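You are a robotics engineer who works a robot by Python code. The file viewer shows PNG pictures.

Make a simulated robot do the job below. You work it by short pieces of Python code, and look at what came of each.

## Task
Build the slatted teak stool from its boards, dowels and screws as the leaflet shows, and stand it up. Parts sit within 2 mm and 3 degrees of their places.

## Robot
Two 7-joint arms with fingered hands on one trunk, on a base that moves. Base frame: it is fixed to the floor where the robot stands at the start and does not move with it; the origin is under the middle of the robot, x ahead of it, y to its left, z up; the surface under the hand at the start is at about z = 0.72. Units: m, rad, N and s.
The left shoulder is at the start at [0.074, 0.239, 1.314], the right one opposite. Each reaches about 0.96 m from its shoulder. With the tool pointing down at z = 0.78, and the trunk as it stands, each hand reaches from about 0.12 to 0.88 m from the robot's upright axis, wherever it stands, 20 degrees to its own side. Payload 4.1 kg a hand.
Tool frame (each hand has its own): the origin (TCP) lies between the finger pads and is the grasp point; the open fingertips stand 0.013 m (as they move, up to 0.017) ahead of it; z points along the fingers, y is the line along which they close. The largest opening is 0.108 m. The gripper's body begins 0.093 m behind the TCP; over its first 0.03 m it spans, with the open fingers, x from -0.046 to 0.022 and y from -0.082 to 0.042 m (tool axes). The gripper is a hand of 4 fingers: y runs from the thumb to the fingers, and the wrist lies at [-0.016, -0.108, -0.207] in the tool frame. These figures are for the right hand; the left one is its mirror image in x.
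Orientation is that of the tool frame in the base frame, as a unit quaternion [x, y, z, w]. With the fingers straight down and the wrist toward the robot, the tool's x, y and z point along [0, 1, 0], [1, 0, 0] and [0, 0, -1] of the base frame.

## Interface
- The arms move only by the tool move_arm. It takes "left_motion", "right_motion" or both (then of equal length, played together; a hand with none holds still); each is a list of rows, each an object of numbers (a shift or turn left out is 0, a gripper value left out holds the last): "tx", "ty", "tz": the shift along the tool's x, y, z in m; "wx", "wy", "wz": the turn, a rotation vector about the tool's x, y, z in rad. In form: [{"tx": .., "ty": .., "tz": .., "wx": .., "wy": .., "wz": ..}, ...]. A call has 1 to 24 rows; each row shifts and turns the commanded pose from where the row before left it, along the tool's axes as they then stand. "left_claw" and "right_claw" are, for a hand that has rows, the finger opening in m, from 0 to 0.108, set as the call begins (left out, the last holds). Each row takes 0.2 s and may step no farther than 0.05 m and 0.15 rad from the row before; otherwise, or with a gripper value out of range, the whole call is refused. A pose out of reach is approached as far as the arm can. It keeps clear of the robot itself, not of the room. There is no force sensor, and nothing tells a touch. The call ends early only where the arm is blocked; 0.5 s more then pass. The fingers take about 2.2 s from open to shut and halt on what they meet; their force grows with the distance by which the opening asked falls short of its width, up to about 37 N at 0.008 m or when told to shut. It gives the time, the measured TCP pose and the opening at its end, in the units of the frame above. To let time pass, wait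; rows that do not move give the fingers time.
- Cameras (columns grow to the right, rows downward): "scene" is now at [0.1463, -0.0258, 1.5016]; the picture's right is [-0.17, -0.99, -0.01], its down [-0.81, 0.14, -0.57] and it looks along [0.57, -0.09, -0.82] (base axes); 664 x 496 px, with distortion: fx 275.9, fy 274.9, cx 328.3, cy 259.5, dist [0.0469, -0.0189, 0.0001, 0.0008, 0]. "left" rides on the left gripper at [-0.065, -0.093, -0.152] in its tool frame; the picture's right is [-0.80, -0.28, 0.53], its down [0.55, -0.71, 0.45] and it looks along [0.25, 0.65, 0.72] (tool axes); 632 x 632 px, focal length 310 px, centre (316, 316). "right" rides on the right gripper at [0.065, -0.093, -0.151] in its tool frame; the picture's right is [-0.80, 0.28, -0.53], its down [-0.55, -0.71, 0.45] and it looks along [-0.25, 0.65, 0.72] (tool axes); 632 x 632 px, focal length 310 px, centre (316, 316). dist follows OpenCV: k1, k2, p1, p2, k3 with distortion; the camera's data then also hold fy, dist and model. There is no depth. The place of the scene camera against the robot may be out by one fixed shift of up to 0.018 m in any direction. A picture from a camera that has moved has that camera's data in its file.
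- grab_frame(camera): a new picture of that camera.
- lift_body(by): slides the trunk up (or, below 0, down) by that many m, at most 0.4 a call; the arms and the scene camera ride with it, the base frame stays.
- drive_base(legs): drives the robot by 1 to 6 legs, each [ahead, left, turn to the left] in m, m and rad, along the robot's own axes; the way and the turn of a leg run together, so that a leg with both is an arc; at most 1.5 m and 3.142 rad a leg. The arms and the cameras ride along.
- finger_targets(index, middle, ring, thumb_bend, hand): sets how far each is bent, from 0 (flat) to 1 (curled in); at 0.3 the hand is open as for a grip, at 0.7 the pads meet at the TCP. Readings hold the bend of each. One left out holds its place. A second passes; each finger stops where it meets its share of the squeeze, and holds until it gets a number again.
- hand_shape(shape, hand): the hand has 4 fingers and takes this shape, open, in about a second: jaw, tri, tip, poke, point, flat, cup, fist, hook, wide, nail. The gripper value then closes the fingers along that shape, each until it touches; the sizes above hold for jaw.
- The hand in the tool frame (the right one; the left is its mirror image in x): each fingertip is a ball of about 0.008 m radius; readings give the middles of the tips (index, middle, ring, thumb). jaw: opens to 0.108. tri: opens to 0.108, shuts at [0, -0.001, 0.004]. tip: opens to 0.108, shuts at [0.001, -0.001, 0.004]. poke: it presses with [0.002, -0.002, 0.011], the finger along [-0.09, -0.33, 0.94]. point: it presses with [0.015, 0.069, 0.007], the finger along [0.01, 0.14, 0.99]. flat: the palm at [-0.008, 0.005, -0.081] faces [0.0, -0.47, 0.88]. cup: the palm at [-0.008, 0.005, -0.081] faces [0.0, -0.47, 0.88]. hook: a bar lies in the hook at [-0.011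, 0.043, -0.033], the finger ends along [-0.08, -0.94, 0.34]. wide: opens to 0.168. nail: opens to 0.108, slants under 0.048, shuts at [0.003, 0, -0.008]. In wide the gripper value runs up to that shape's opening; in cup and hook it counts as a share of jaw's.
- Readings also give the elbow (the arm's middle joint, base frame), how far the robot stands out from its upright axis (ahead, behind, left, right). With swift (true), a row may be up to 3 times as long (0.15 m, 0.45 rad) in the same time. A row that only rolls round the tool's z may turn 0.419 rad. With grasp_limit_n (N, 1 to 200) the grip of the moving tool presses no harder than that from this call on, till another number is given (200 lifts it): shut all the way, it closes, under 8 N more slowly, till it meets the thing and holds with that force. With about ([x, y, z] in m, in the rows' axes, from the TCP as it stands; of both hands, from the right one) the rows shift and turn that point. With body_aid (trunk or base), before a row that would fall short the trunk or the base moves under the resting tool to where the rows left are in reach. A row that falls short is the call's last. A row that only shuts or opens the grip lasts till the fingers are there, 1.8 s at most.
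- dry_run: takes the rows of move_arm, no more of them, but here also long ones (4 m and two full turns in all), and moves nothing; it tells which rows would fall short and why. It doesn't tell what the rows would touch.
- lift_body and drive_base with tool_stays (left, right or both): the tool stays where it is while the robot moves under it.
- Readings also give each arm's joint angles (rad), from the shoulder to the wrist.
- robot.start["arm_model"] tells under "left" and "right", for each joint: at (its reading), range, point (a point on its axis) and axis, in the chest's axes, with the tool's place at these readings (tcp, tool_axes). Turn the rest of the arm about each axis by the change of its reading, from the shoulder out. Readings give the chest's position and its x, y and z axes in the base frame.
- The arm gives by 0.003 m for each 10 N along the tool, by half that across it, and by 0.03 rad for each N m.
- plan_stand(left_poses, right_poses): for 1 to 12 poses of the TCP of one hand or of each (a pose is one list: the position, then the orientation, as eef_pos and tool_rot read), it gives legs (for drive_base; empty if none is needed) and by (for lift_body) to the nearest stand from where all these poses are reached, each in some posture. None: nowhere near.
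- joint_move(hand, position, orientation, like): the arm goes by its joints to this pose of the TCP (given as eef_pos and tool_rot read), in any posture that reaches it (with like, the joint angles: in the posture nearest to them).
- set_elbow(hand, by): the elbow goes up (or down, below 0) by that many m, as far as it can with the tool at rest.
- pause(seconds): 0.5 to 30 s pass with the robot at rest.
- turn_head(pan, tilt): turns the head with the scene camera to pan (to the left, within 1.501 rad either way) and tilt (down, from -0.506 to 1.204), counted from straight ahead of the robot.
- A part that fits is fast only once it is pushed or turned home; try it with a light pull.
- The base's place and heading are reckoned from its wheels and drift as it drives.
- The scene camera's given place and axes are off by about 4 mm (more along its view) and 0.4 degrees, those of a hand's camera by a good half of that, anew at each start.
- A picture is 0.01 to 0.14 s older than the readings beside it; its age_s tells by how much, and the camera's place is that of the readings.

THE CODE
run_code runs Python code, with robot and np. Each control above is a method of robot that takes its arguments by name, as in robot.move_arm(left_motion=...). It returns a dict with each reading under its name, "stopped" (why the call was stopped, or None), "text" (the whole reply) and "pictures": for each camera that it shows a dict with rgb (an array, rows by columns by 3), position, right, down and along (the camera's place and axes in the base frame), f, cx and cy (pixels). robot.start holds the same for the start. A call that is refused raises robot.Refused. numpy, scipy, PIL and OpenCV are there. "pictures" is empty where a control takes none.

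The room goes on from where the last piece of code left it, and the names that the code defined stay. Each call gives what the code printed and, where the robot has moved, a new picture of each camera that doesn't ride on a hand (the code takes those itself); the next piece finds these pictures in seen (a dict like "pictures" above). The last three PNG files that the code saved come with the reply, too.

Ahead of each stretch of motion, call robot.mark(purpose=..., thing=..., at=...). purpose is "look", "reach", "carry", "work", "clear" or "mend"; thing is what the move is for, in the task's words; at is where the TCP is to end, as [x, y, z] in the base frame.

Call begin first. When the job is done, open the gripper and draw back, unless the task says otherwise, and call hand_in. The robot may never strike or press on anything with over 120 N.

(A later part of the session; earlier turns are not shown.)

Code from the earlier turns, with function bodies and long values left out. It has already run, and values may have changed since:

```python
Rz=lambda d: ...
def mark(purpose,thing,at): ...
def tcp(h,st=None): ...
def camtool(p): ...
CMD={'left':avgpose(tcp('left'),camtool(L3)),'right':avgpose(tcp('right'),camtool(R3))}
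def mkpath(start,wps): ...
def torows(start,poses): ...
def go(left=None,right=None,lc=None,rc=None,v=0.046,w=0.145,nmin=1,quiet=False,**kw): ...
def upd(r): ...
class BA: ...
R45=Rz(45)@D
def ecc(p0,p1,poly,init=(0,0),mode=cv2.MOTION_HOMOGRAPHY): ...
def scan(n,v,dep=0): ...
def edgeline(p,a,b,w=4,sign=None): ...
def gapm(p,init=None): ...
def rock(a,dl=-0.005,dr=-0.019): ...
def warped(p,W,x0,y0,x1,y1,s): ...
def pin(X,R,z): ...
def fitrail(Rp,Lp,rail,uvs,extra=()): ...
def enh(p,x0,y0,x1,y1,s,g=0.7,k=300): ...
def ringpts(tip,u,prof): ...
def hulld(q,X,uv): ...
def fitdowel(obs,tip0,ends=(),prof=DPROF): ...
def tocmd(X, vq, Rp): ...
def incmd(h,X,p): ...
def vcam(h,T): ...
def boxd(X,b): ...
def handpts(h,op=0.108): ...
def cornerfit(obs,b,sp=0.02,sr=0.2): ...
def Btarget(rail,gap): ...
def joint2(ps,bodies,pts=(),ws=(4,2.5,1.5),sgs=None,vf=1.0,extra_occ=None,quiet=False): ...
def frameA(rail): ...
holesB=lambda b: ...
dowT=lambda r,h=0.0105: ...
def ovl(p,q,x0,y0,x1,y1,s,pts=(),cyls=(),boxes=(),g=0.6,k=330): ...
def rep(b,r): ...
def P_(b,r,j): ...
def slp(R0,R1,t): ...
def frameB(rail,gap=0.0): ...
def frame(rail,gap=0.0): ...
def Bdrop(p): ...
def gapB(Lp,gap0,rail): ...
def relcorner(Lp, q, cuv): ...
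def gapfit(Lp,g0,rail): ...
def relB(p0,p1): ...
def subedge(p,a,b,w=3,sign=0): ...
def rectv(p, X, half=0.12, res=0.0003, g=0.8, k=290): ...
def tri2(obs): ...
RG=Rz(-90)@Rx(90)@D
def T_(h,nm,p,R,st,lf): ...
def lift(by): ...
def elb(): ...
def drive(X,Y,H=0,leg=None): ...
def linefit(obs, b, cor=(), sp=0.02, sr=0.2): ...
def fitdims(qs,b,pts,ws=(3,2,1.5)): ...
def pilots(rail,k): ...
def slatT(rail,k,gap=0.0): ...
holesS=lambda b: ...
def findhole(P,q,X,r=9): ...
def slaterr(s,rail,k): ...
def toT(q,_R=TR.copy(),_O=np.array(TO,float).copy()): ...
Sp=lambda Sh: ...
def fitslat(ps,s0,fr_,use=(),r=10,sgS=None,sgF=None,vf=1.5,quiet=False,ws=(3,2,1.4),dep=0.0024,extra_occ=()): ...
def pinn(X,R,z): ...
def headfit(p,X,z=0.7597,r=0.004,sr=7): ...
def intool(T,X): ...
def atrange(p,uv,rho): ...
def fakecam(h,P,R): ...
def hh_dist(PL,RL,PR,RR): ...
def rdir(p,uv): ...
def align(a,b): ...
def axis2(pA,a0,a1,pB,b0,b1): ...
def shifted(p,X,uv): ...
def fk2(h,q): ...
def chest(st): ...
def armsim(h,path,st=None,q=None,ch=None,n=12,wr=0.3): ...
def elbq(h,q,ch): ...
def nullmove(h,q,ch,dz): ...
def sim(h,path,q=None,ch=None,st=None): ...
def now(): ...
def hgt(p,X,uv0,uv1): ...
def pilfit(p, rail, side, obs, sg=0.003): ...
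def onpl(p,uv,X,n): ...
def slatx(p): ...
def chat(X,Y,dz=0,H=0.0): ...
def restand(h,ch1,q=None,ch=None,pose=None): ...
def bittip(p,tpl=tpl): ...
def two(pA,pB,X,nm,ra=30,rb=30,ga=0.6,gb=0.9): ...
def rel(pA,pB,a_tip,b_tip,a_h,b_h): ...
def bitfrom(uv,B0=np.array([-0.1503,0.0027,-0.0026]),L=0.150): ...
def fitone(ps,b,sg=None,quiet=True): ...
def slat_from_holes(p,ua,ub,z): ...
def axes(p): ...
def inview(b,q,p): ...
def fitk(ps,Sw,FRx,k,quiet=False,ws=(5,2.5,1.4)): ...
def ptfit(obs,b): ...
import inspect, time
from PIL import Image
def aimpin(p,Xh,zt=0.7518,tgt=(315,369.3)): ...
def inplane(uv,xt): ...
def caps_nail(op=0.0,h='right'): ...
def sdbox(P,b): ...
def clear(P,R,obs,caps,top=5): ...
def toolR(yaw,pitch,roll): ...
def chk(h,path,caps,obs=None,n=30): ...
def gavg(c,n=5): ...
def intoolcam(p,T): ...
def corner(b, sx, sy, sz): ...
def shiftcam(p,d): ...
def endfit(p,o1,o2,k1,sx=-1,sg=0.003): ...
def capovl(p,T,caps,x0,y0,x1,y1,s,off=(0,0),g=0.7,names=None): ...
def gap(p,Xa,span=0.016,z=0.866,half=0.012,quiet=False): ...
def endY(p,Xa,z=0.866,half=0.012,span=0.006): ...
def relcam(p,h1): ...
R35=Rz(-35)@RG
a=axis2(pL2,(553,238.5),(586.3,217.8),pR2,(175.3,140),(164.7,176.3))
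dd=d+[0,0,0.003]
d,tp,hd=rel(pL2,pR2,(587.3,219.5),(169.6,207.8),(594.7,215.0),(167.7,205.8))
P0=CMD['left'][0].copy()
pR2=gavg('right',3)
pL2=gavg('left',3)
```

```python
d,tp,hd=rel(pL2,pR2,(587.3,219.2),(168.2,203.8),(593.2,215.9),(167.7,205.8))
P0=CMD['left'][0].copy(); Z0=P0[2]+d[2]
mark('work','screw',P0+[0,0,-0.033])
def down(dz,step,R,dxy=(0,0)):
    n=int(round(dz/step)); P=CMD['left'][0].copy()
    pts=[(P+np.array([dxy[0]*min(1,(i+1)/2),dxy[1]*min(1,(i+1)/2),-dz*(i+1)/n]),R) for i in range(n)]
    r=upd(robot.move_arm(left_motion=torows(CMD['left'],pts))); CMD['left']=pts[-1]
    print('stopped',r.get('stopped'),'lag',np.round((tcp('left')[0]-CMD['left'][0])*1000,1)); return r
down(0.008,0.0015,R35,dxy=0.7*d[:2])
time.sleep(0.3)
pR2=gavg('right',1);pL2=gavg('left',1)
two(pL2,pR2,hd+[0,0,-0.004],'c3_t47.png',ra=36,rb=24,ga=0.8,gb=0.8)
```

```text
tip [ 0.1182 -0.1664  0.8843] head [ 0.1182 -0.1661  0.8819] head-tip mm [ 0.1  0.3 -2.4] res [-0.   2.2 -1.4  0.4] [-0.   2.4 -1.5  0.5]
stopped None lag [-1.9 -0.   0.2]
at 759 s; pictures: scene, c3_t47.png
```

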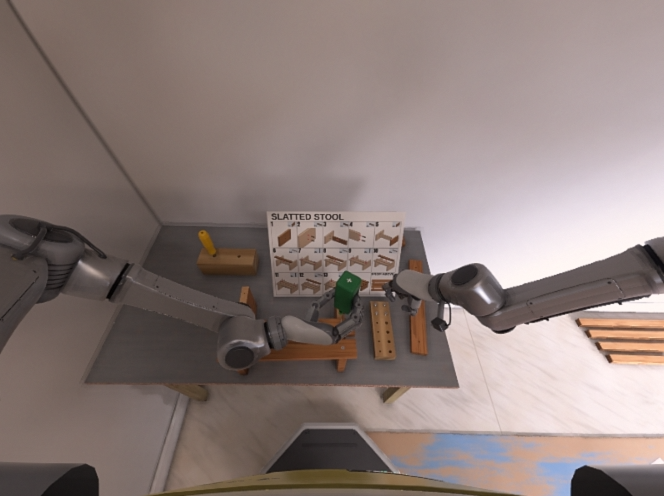

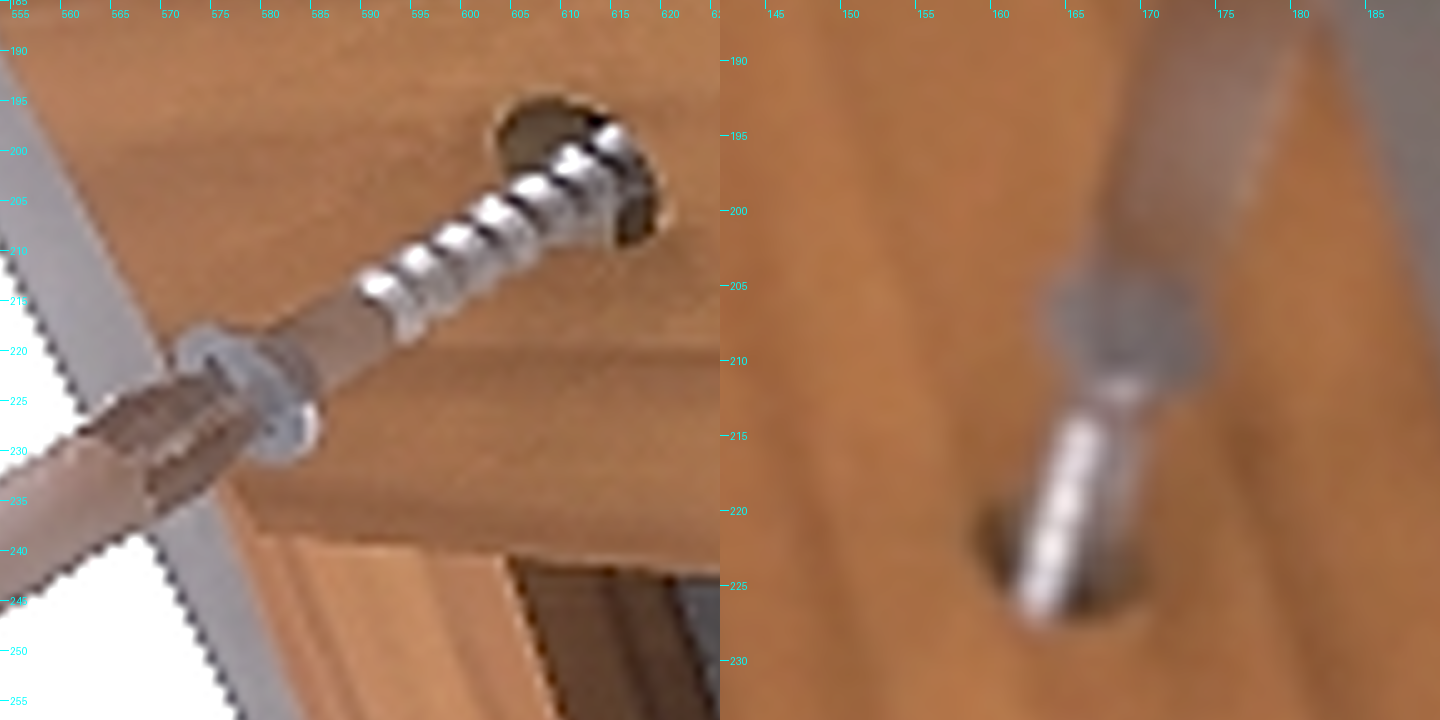

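```python
d2,_,_=rel(pL2,pR2,(578.5,224.5),(169,208),(611.8,202.2),(164.8,222.7))
down(0.013,0.001,R35,dxy=np.clip(0.8*d2[:2],-0.002,0.002))
time.sleep(0.3)
pR2=gavg('right',1);pL2=gavg('left',1)
two(pL2,pR2,hd+[0,0,-0.011],'c3_t48.png',ra=36,rb=24,ga=0.8,gb=0.8)
```

```text
tip [ 0.1184 -0.1679  0.882 ] head [ 0.118  -0.1684  0.8663] head-tip mm [ -0.4  -0.4 -15.7] res [ 0.   2.5 -1.5  0.5] [ 0.1  2.8 -1.7  0.5]
stopped None lag [-2.2 -0.4  4.9]
at 764 s; pictures: scene, c3_t48.png
```

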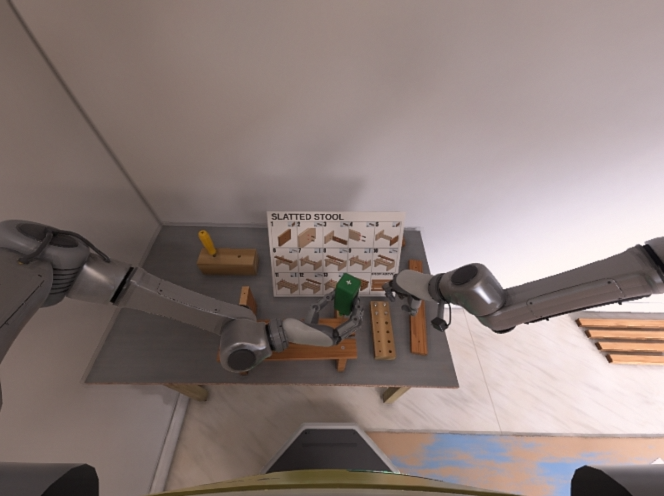

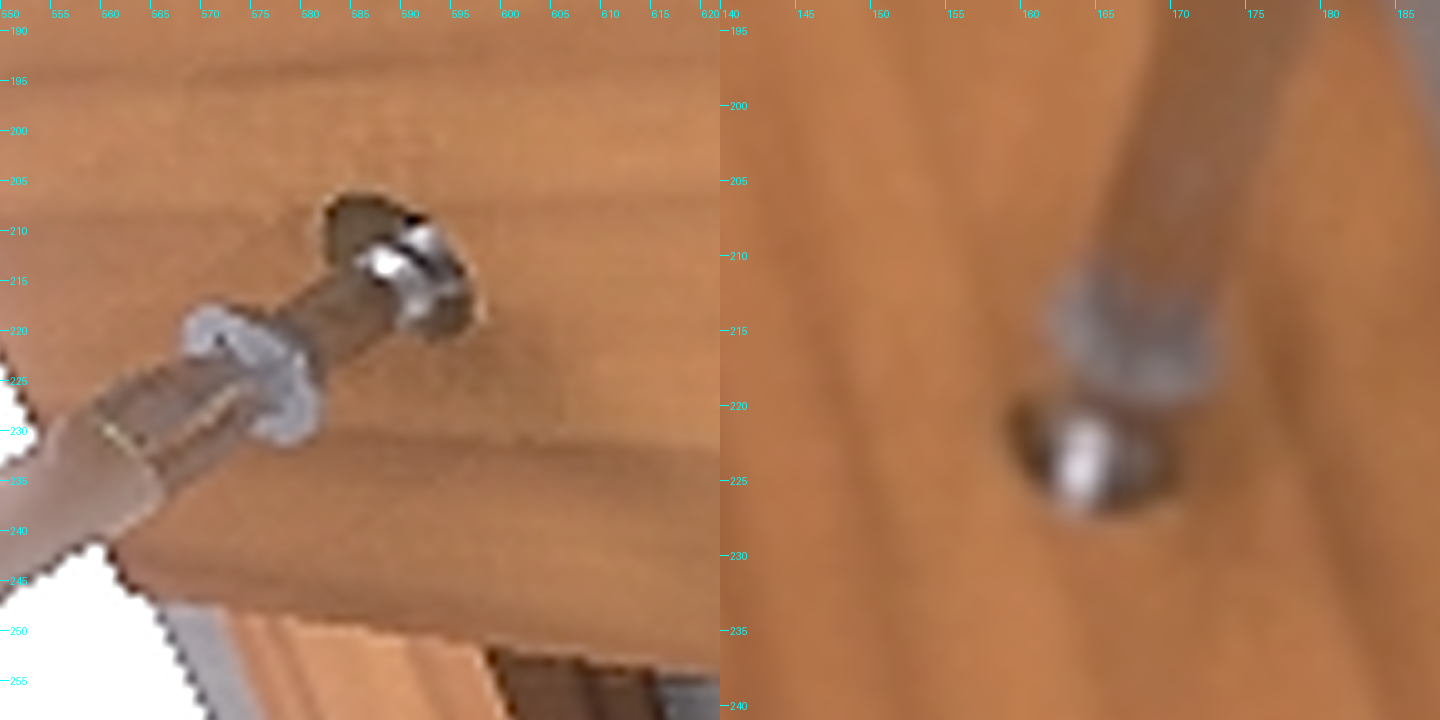

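```python
down(0.0105,0.0007,R35)
time.sleep(0.4)
pRa=gavg('right',1);pLa=gavg('left',1)
down(0.002,0.0007,R35)
time.sleep(0.5)
pR2=gavg('right',1);pL2=gavg('left',1)
W=Image.new('RGB',(1440,720)); W.paste(enh(pLa,545,195,605,255,12,g=0.8),(0,0)); W.paste(enh(pL2,545,195,605,255,12,g=0.8),(720,0)); W.save('c3_t49.png')
two(pL2,pR2,hd+[0,0,-0.015],'c3_t49b.png',ra=36,rb=24,ga=0.8,gb=0.8)
```

```text
stopped None lag [-2.  -1.   6.6]
stopped None lag [-0.5 -2.3  6.3]
at 772 s; pictures: scene, c3_t49.png, c3_t49b.png
```

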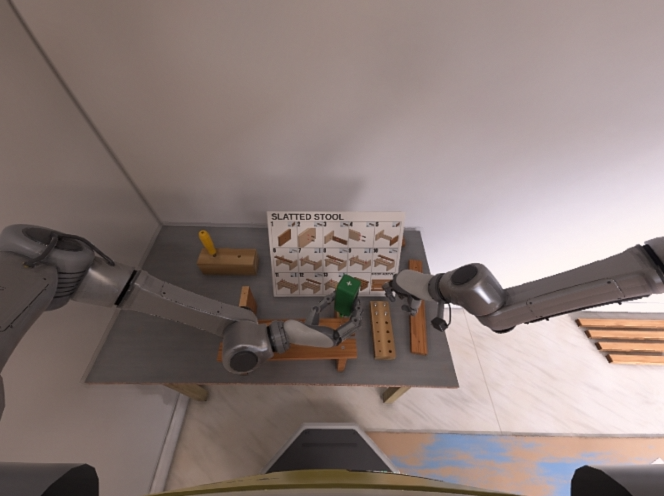

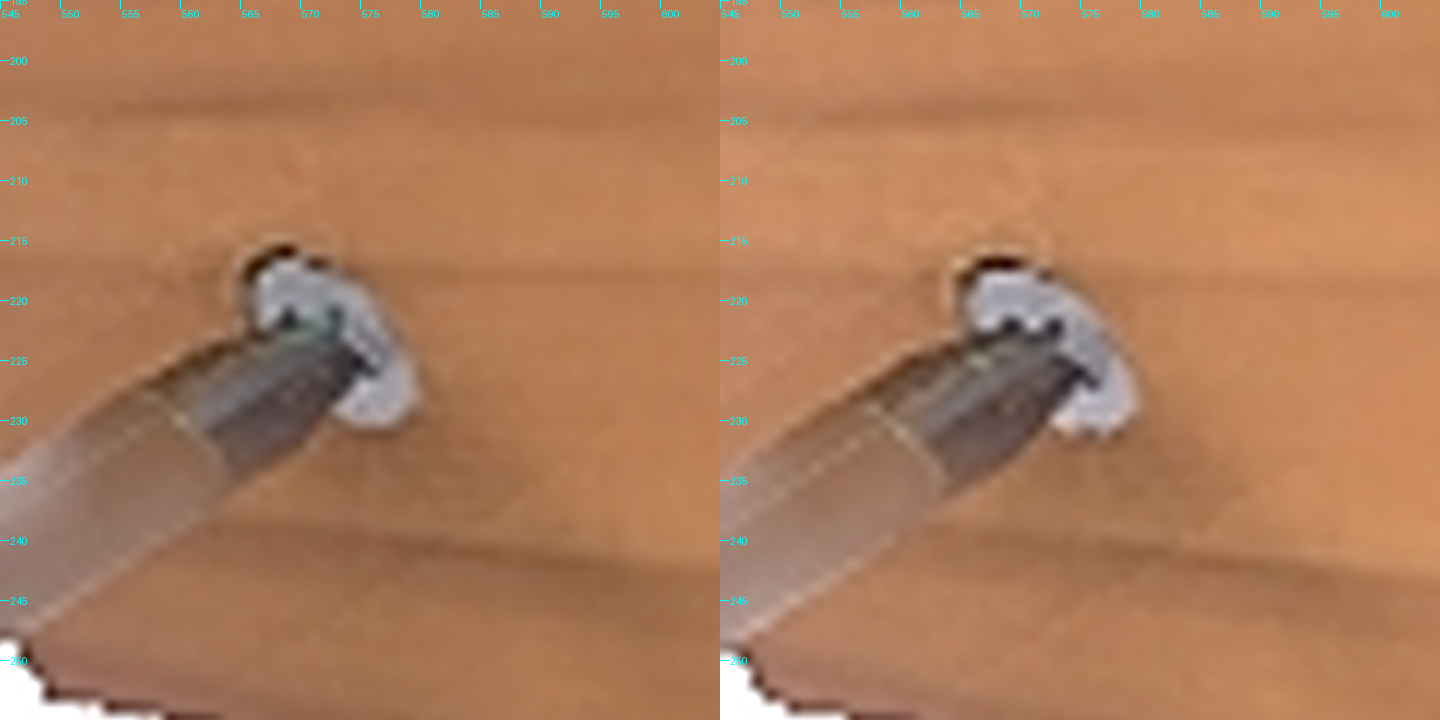

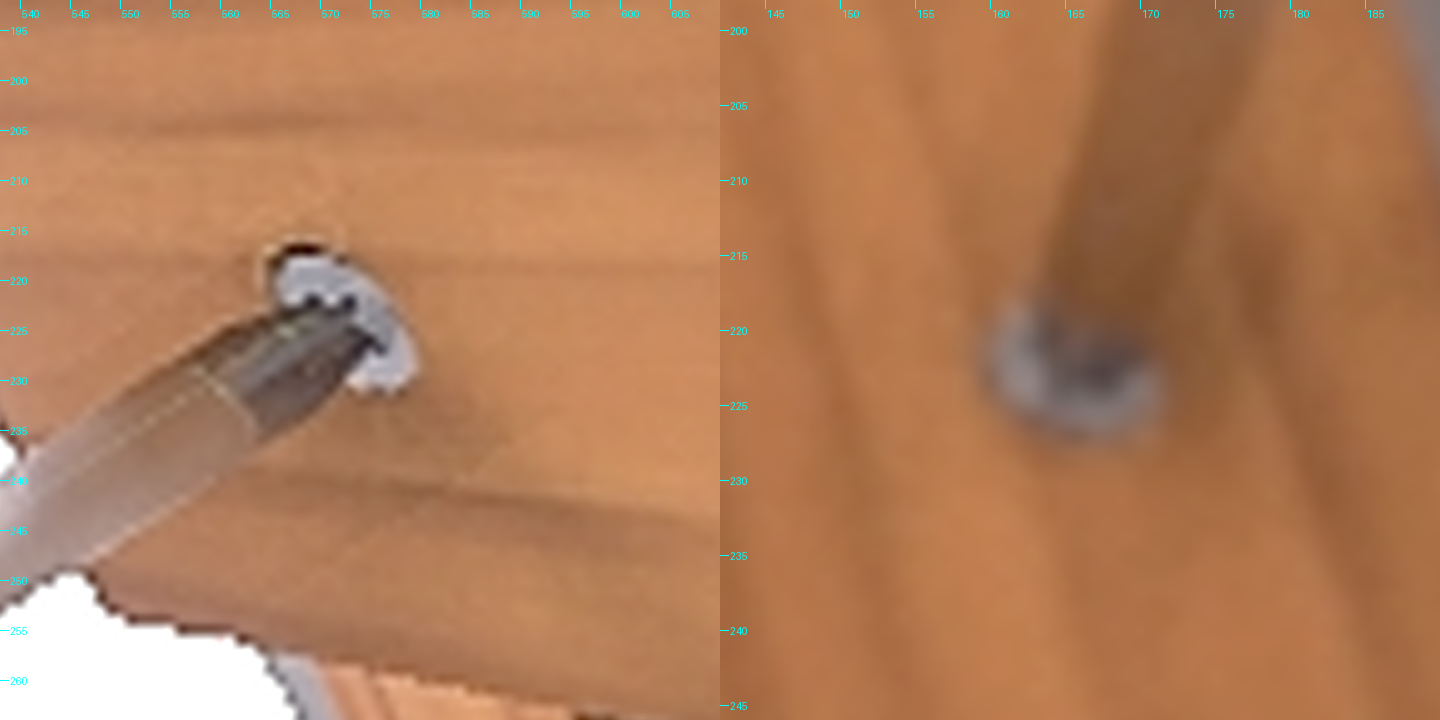

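```python
P0=CMD['left'][0].copy()
mark('carry','cordless screwdriver',[0.108,0.116,1.045])
go(left=[(P0+[0,0,0.042],R35)],v=0.02)
R12=Rz(-12)@RG
B=np.array([-0.1515,-0.0035,-0.0028])
HD=np.array([0.1075,0.1105,0.8825]); Ph=HD+[0,0,0.011]-R12@B+[0.0012,0,0.002]
pathL=[(np.array([0.113,-0.03,1.06]),Rz(-23)@RG),(Ph,R12)]
pathR=[(np.array([0.145,-0.2,0.918]),R45),(np.array([0.128,-0.035,0.907]),R45)]
fL=mkpath(CMD['left'],pathL)(np.linspace(0,1,12)); fR=mkpath(CMD['right'],pathR)(np.linspace(0,1,12))
dm=min(hh_dist(a[0],a[1],b[0],b[1]) for a,b in zip(fL,fR)); print(dm,Ph)
if dm>0.06:
    go(left=pathL,right=pathR)
    time.sleep(0.5)
    pR2=gavg('right',3);pL2=gavg('left',3)
    two(pL2,pR2,HD+[0,0,0.005],'c3_t50.png',ra=36,rb=36,ga=0.8,gb=0.8); elb()
```

```text
rows 3 t 772.8
left tcp [ 0.1138 -0.1713  1.0469] off(mm) [-3.2 -0.3 -1.5] rot(mrad) [ 1.  0. -3.] grip 0.0295 q [ 0.96  0.77 -1.92  1.87 -1.74 -0.74  1.09]
0.09446225853146649 [0.1107 0.1065 1.047 ]
rows 8 t 775.7
left tcp [0.1087 0.1059 1.0482] off(mm) [-2.  -0.6  1.2] rot(mrad) [-1.  3. -8.] grip 0.0295 q [ 0.83  1.3  -2.05  1.94 -1.9  -1.09  1.24]
right tcp [ 0.1306 -0.0354  0.907 ] off(mm) [ 2.6 -0.4  0. ] rot(mrad) [ 2. -4.  2.] grip 0.0218 q [ 1.22  0.37 -2.05  1.87  0.07 -0.92  1.78]
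elbows [-0.068  0.421  1.345] [ 0.133 -0.434  1.279]
at 776 s; pictures: scene, c3_t50.png
```

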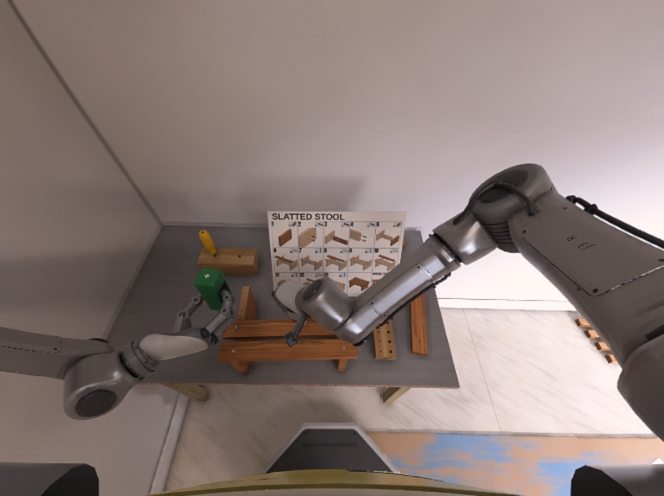

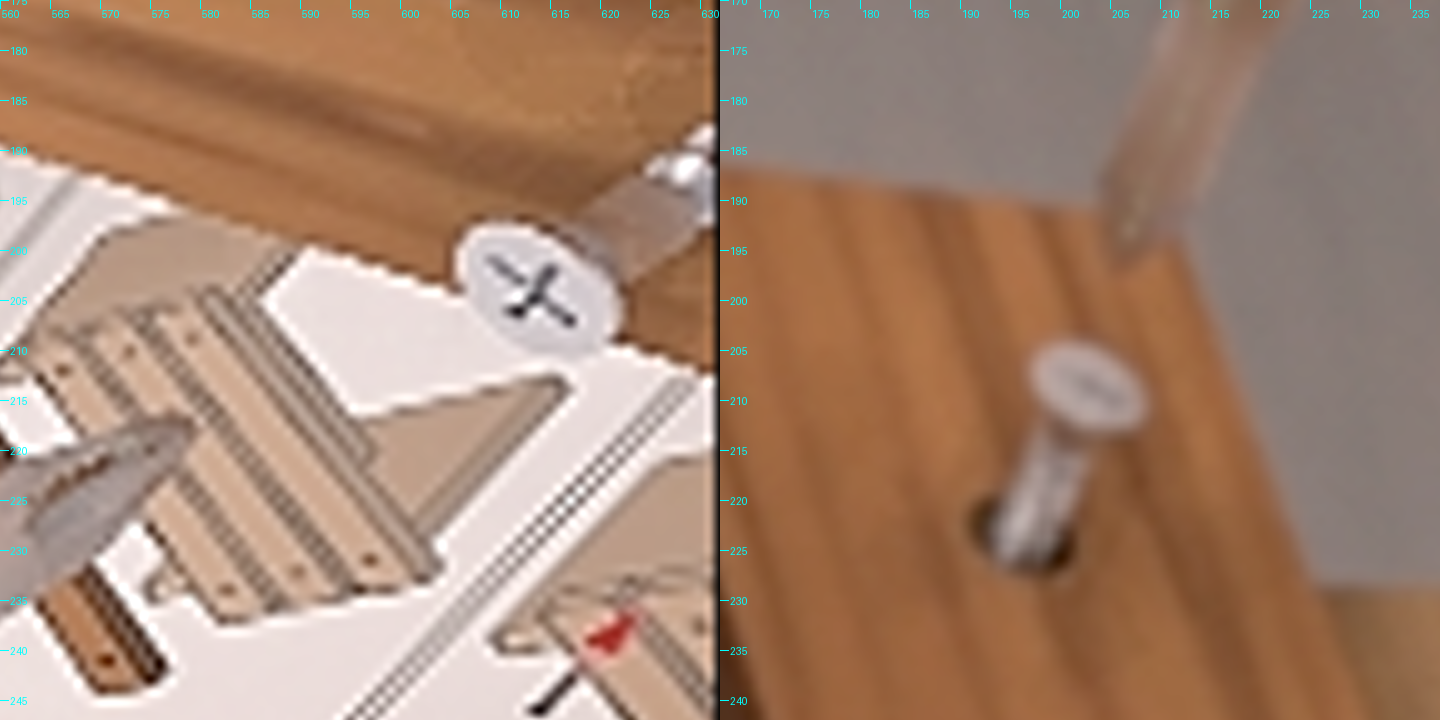

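```python
d,tp,hd=rel(pL2,pR2,(579.3,217.3),(205.8,196.6),(613.6,204.0),(202.8,208.6))
P0=CMD['left'][0].copy()
dd=d+[0,0,0.003]
go(left=[(P0+[dd[0]*0.9,dd[1]*0.9,dd[2]*0.4],R12),(P0+dd,R12)],v=0.006)
time.sleep(0.5)
pR2=gavg('right',3);pL2=gavg('left',3)
two(pL2,pR2,hd+[0,0,0.002],'c3_t51.png',ra=30,rb=20,ga=0.8,gb=0.8)
```

```text
tip [0.1061 0.1088 0.8976] head [0.1083 0.1107 0.8839] head-tip mm [  2.2   1.9 -13.7] res [-1.2  3.4 -1.7  1.2] [-1.1  3.1 -1.5  1. ]
rows 2 t 776.6
left tcp [0.1105 0.1086 1.0365] off(mm) [-2.5  0.2  0.2] rot(mrad) [-1. -1. -7.] grip 0.0294 q [ 0.81  1.28 -2.04  1.9  -1.91 -1.1   1.25]
at 777 s; pictures: scene, c3_t51.png
```

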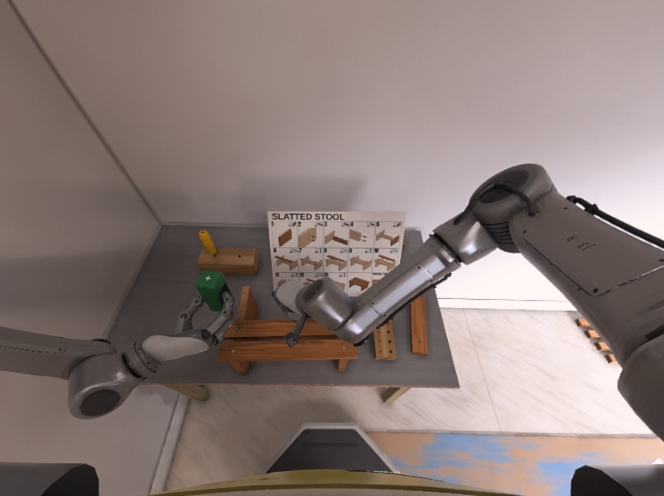

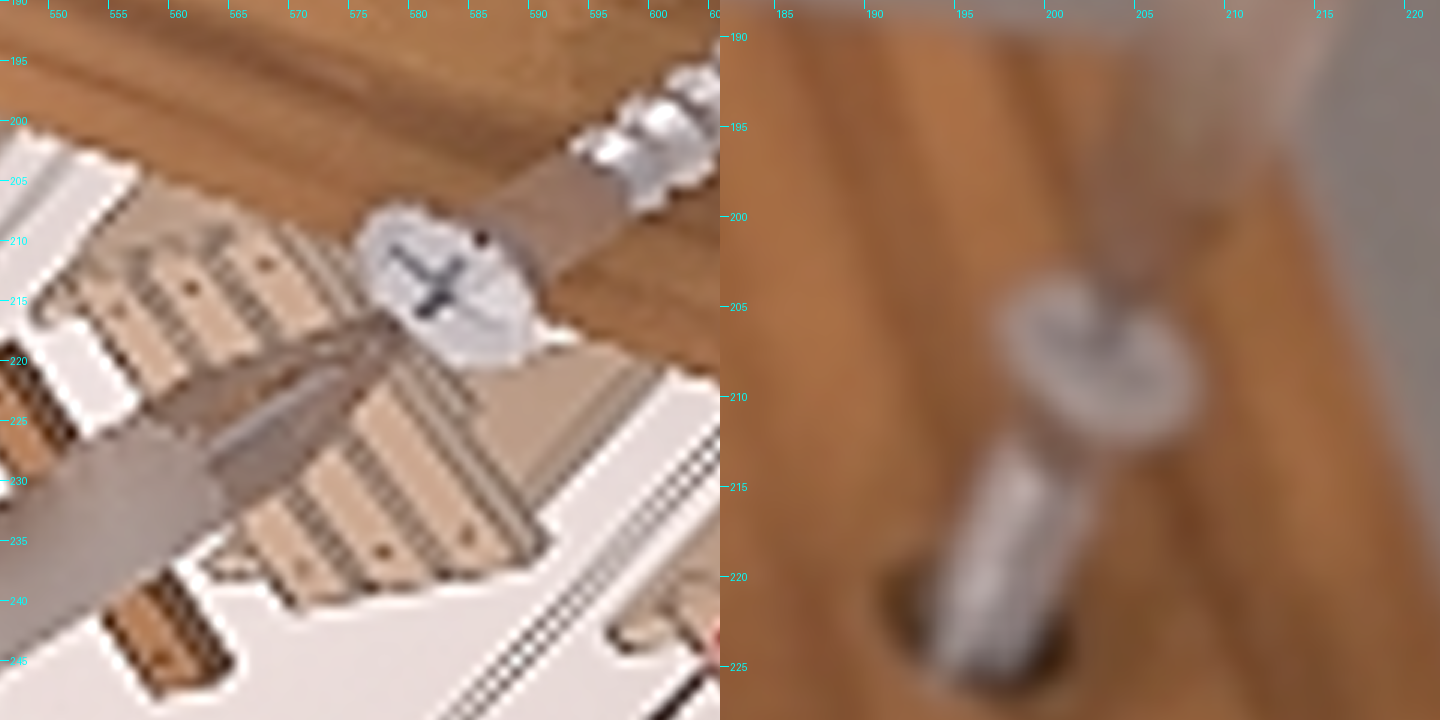

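```python
d,tp,hd=rel(pL2,pR2,(579.3,217.3),(203.7,206.0),(583,213.8),(202.8,208.3))
mark('work','screw',CMD['left'][0]+[0,0,-0.033])
down(0.008,0.0015,R12,dxy=0.7*d[:2])
time.sleep(0.3)
pR2=gavg('right',1);pL2=gavg('left',1)
two(pL2,pR2,hd+[0,0,-0.006],'c3_t52.png',ra=36,rb=24,ga=0.8,gb=0.8)
```

```text
tip [0.1086 0.1116 0.8855] head [0.1084 0.1112 0.8835] head-tip mm [-0.2 -0.4 -2. ] res [-1.   3.  -1.5  1.1] [-1.   3.1 -1.5  1.1]
stopped None lag [-1.   0.7  2.7]
at 780 s; pictures: scene, c3_t52.png
```

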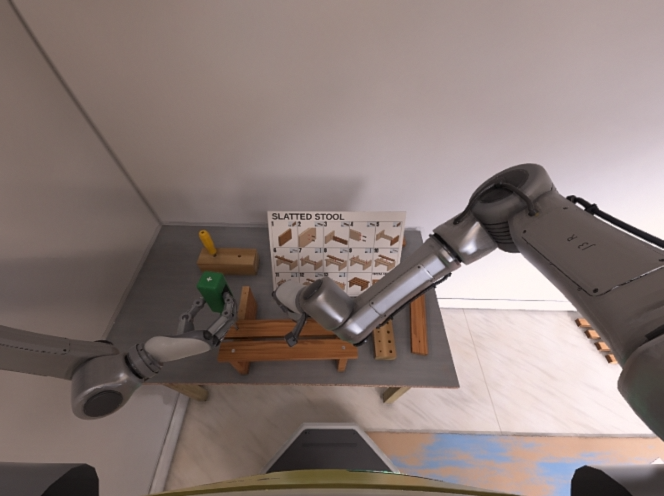

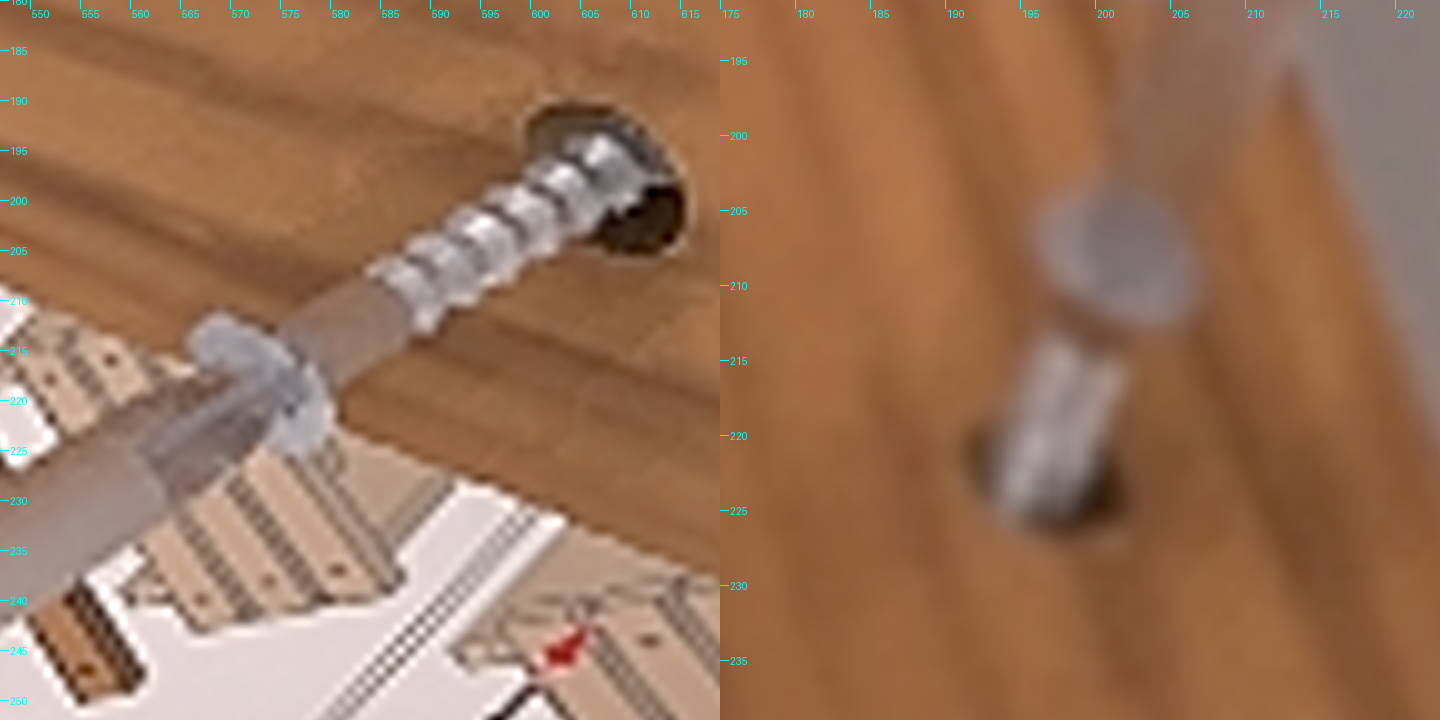

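```python
d2,_,_=rel(pL2,pR2,(573,218.3),(201.4,208.3),(607.3,197.8),(196.7,222.5))
down(0.013,0.001,R12,dxy=np.clip(0.8*d2[:2],-0.002,0.002))
time.sleep(0.3)
pR2=gavg('right',1);pL2=gavg('left',1)
two(pL2,pR2,hd+[0,0,-0.011],'c3_t53.png',ra=36,rb=24,ga=0.8,gb=0.8)
```

```text
tip [0.1074 0.1115 0.8827] head [0.1079 0.1114 0.8672] head-tip mm [  0.5  -0.1 -15.5] res [-1.1  3.3 -1.6  1.2] [-1.   3.2 -1.5  1. ]
stopped None lag [-1.1 -1.2  6.4]
picture pose and reading differ [ 0.0025  0.0034 -0.0034]
at 784 s; pictures: scene, c3_t53.png
```

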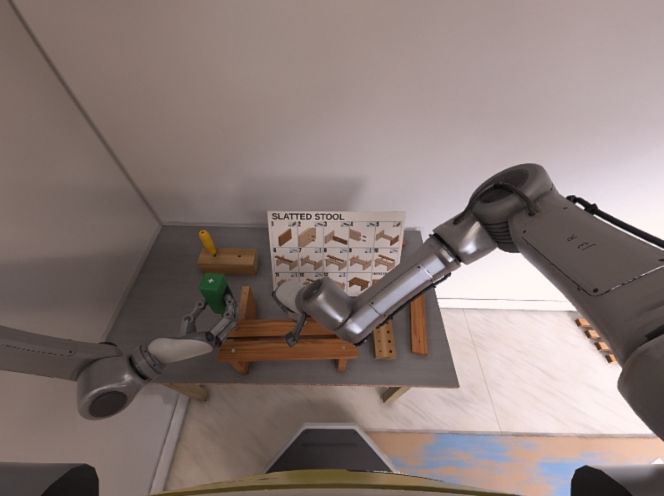

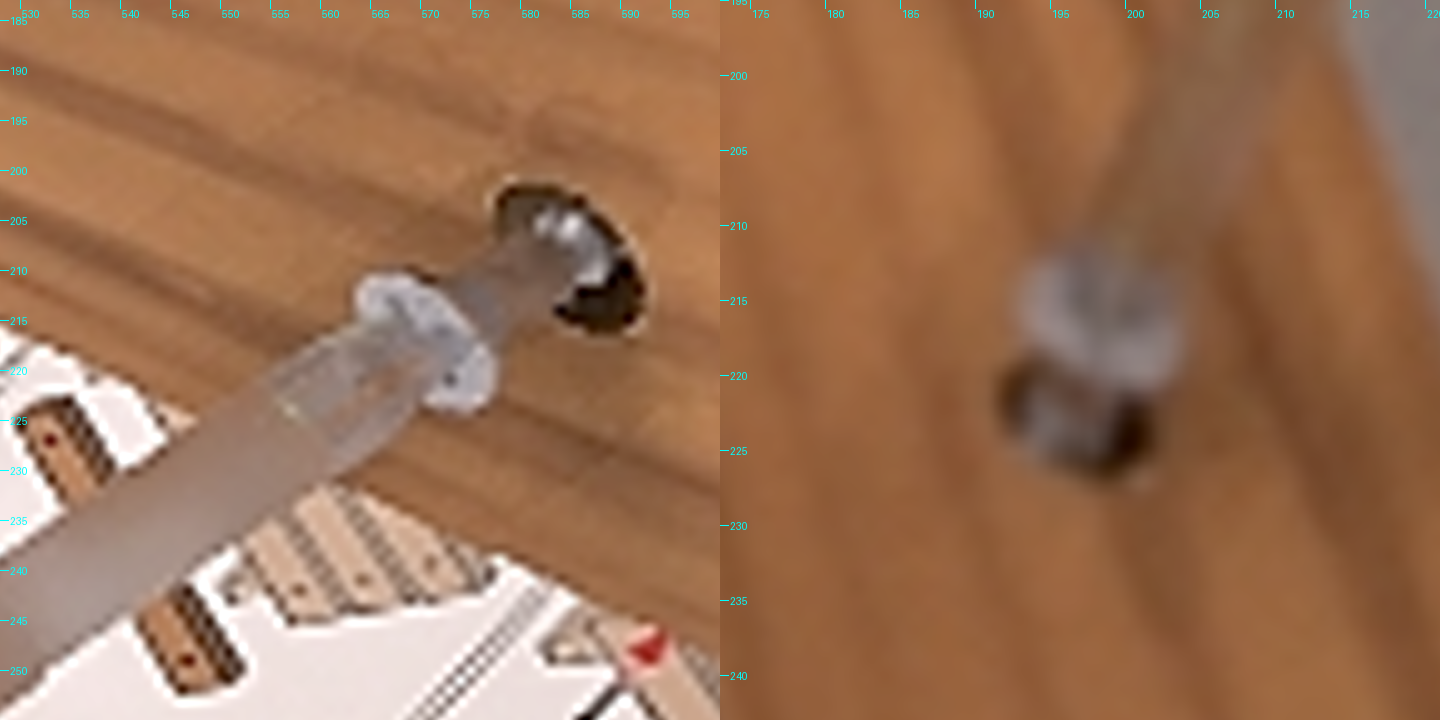

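```python
down(0.0105,0.0007,R12)
time.sleep(0.4)
pRa=gavg('right',1);pLa=gavg('left',1)
down(0.002,0.0007,R12)
time.sleep(0.5)
pR2=gavg('right',1);pL2=gavg('left',1)
W=Image.new('RGB',(1440,720)); W.paste(enh(pLa,540,188,600,248,12,g=0.8),(0,0)); W.paste(enh(pL2,540,188,600,248,12,g=0.8),(720,0)); W.save('c3_t54.png')
```

```text
stopped None lag [-1.2 -0.2  7.7]
stopped None lag [0.  1.2 8.5]
at 791 s; pictures: scene, c3_t54.png
```

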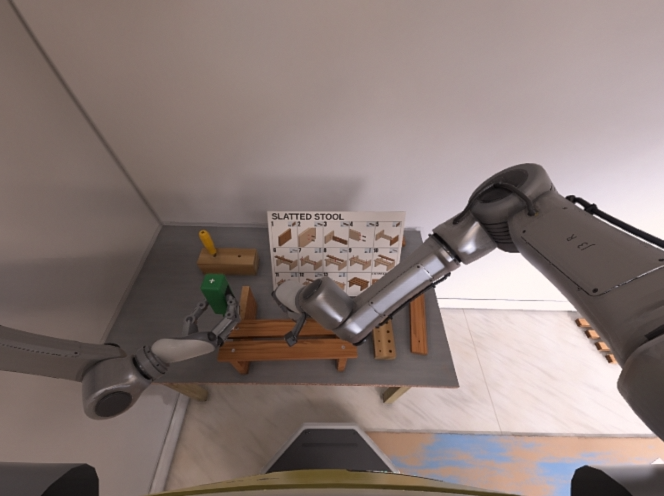

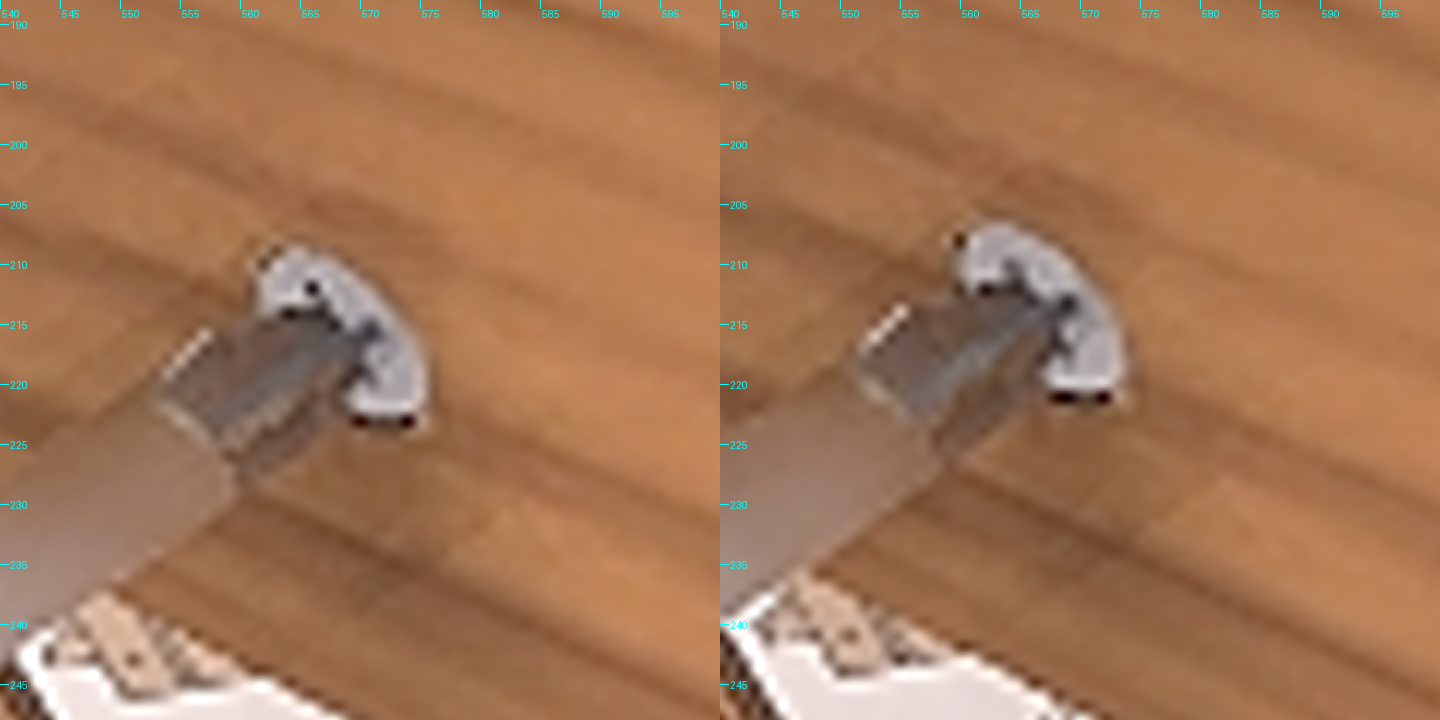

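```python
P0=CMD['left'][0].copy()
mark('carry','cordless screwdriver',[0.404,0.18,0.875])
go(left=[(P0+[0,0,0.04],R12)],v=0.02)
time.sleep(0.2)
pL2=gavg('left',1); pR2=gavg('right',1)
two(pL2,pR2,hd+[0,0,0.0],'c3_t55.png',ra=45,rb=36,ga=0.8,gb=0.8)
path=[(np.array([0.27,0.15,1.045]),Rz(-6)@RG),(np.array([0.385,0.175,0.99]),RG),(np.array([0.405,0.178,0.952]),RG)]
go(left=path)
time.sleep(0.5)
pR2=gavg('right',2);pL2=gavg('left',2)
two(pL2,pR2,np.array([0.402,0.179,0.795]),'c3_t56.png',ra=45,rb=24,ga=0.8,gb=0.8)
```

```text
rows 3 t 792.2
left tcp [0.111  0.1087 1.0428] off(mm) [-2.2  0.7 -0. ] rot(mrad) [ 5. -1. -3.] grip 0.0294 q [ 0.83  1.29 -2.05  1.92 -1.9  -1.1   1.24]
rows 10 t 794.7
left tcp [0.4055 0.1755 0.9519] off(mm) [ 0.5 -2.5 -0.1] rot(mrad) [ -2.  -6. -12.] grip 0.0292 q [ 0.93  0.86 -1.94  0.94 -1.79 -1.06  1.86]
at 795 s; pictures: scene, c3_t55.png, c3_t56.png
```

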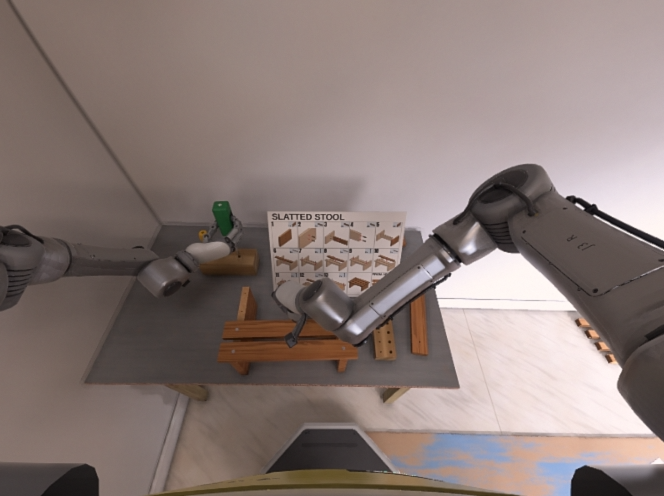

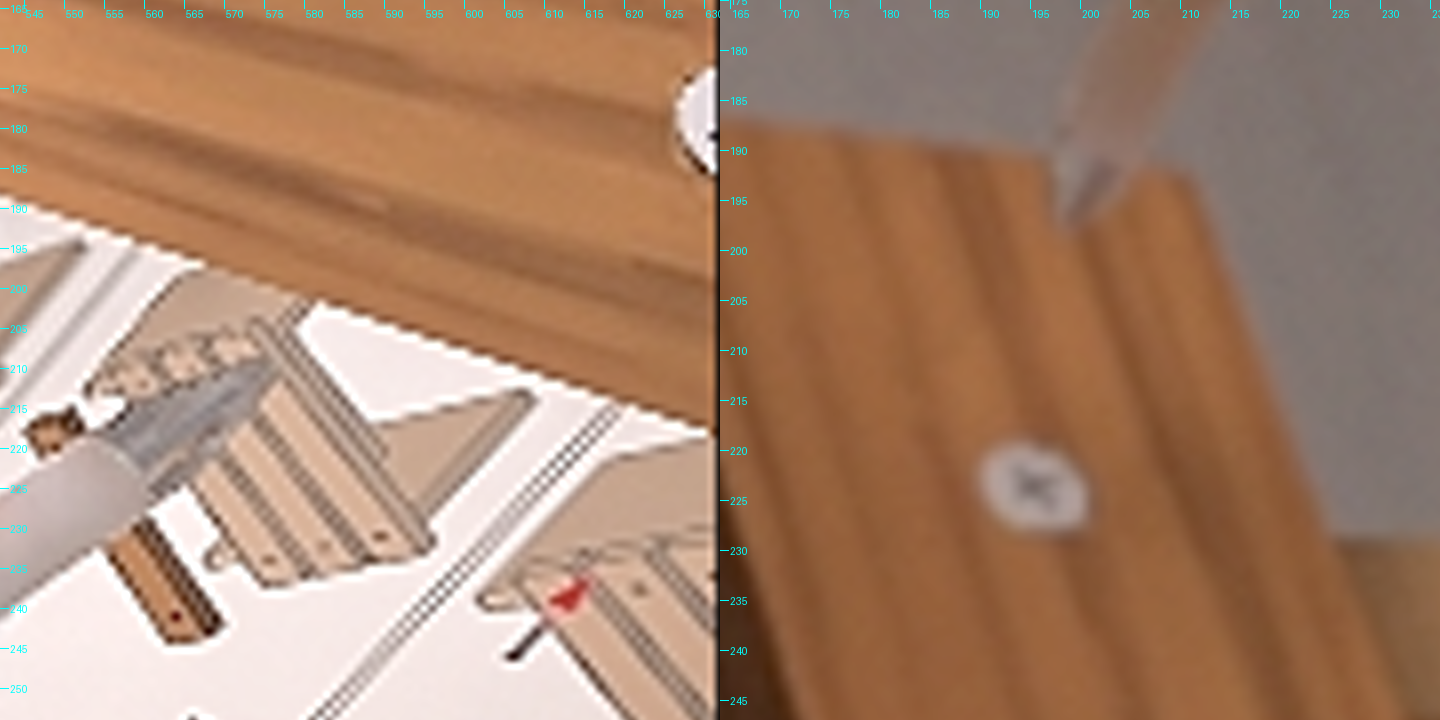

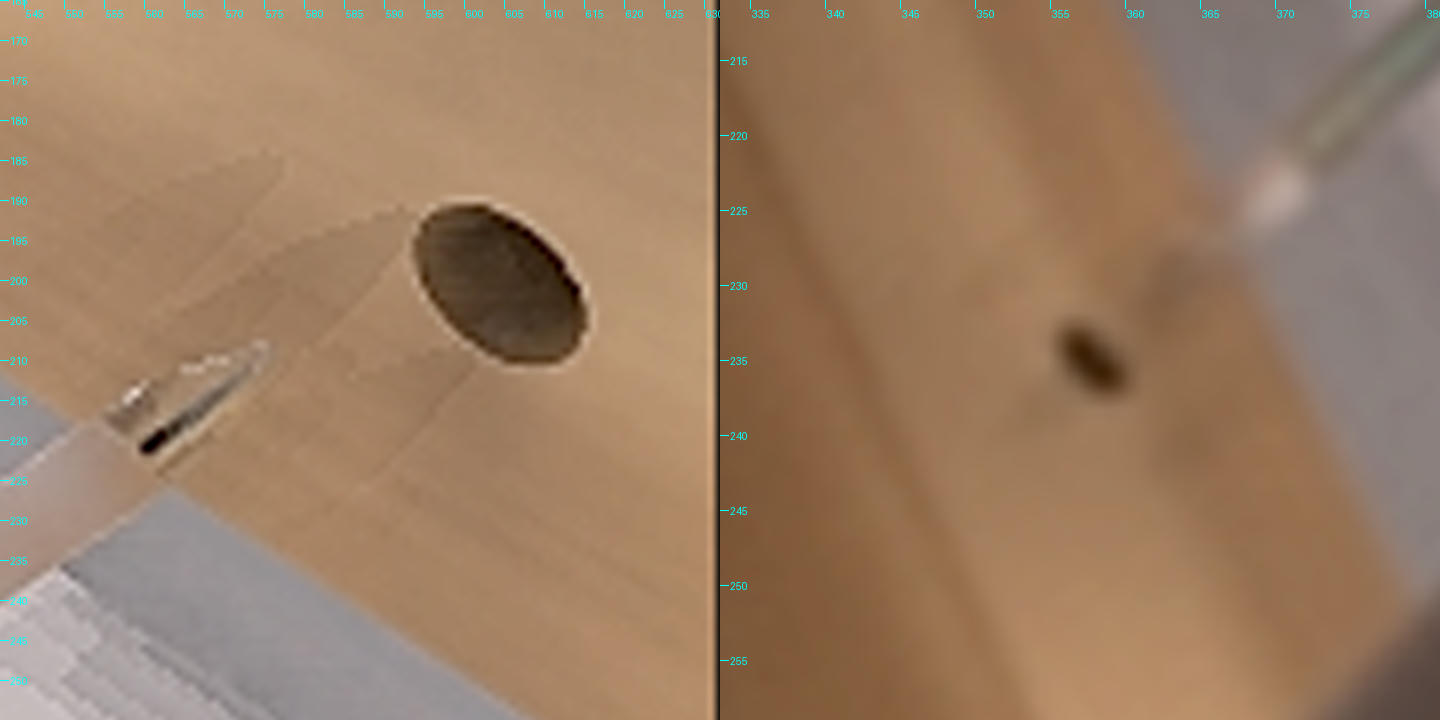

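```python
d,tp,hd=rel(pL2,pR2,(575.5,208.3),(367,226.8),(604.5,200.5),(357.8,235))
print(intool(camtool(pL2),tp))
P0=CMD['left'][0].copy()
go(left=[(P0+[d[0]*0.9,d[1]*0.9,d[2]*0.4],RG),(P0+[d[0],d[1],d[2]+0.002],RG),(P0+[d[0],d[1],d[2]-0.012],RG)],v=0.008)
time.sleep(0.4)
pR2=gavg('right',2);pL2=gavg('left',2)
two(pL2,pR2,hd+[0,0,0.003],'c3_t57.png',ra=45,rb=24,ga=0.8,gb=0.8)
```

```text
tip [0.3992 0.1779 0.81  ] head [0.4015 0.1791 0.7932] head-tip mm [  2.3   1.2 -16.8] res [-15.7  16.5  -4.7   2.8] [-5.6  5.8 -1.5  0.9]
[-0.142  -0.0014 -0.0079]
rows 5 t 796.2
left tcp [0.4064 0.1792 0.922 ] off(mm) [-0.9 -0.1 -1.2] rot(mrad) [ -0.  -5. -10.] grip 0.0292 q [ 0.88  0.79 -1.94  0.8  -1.81 -1.1   1.92]
at 796 s; pictures: scene, c3_t57.png
```

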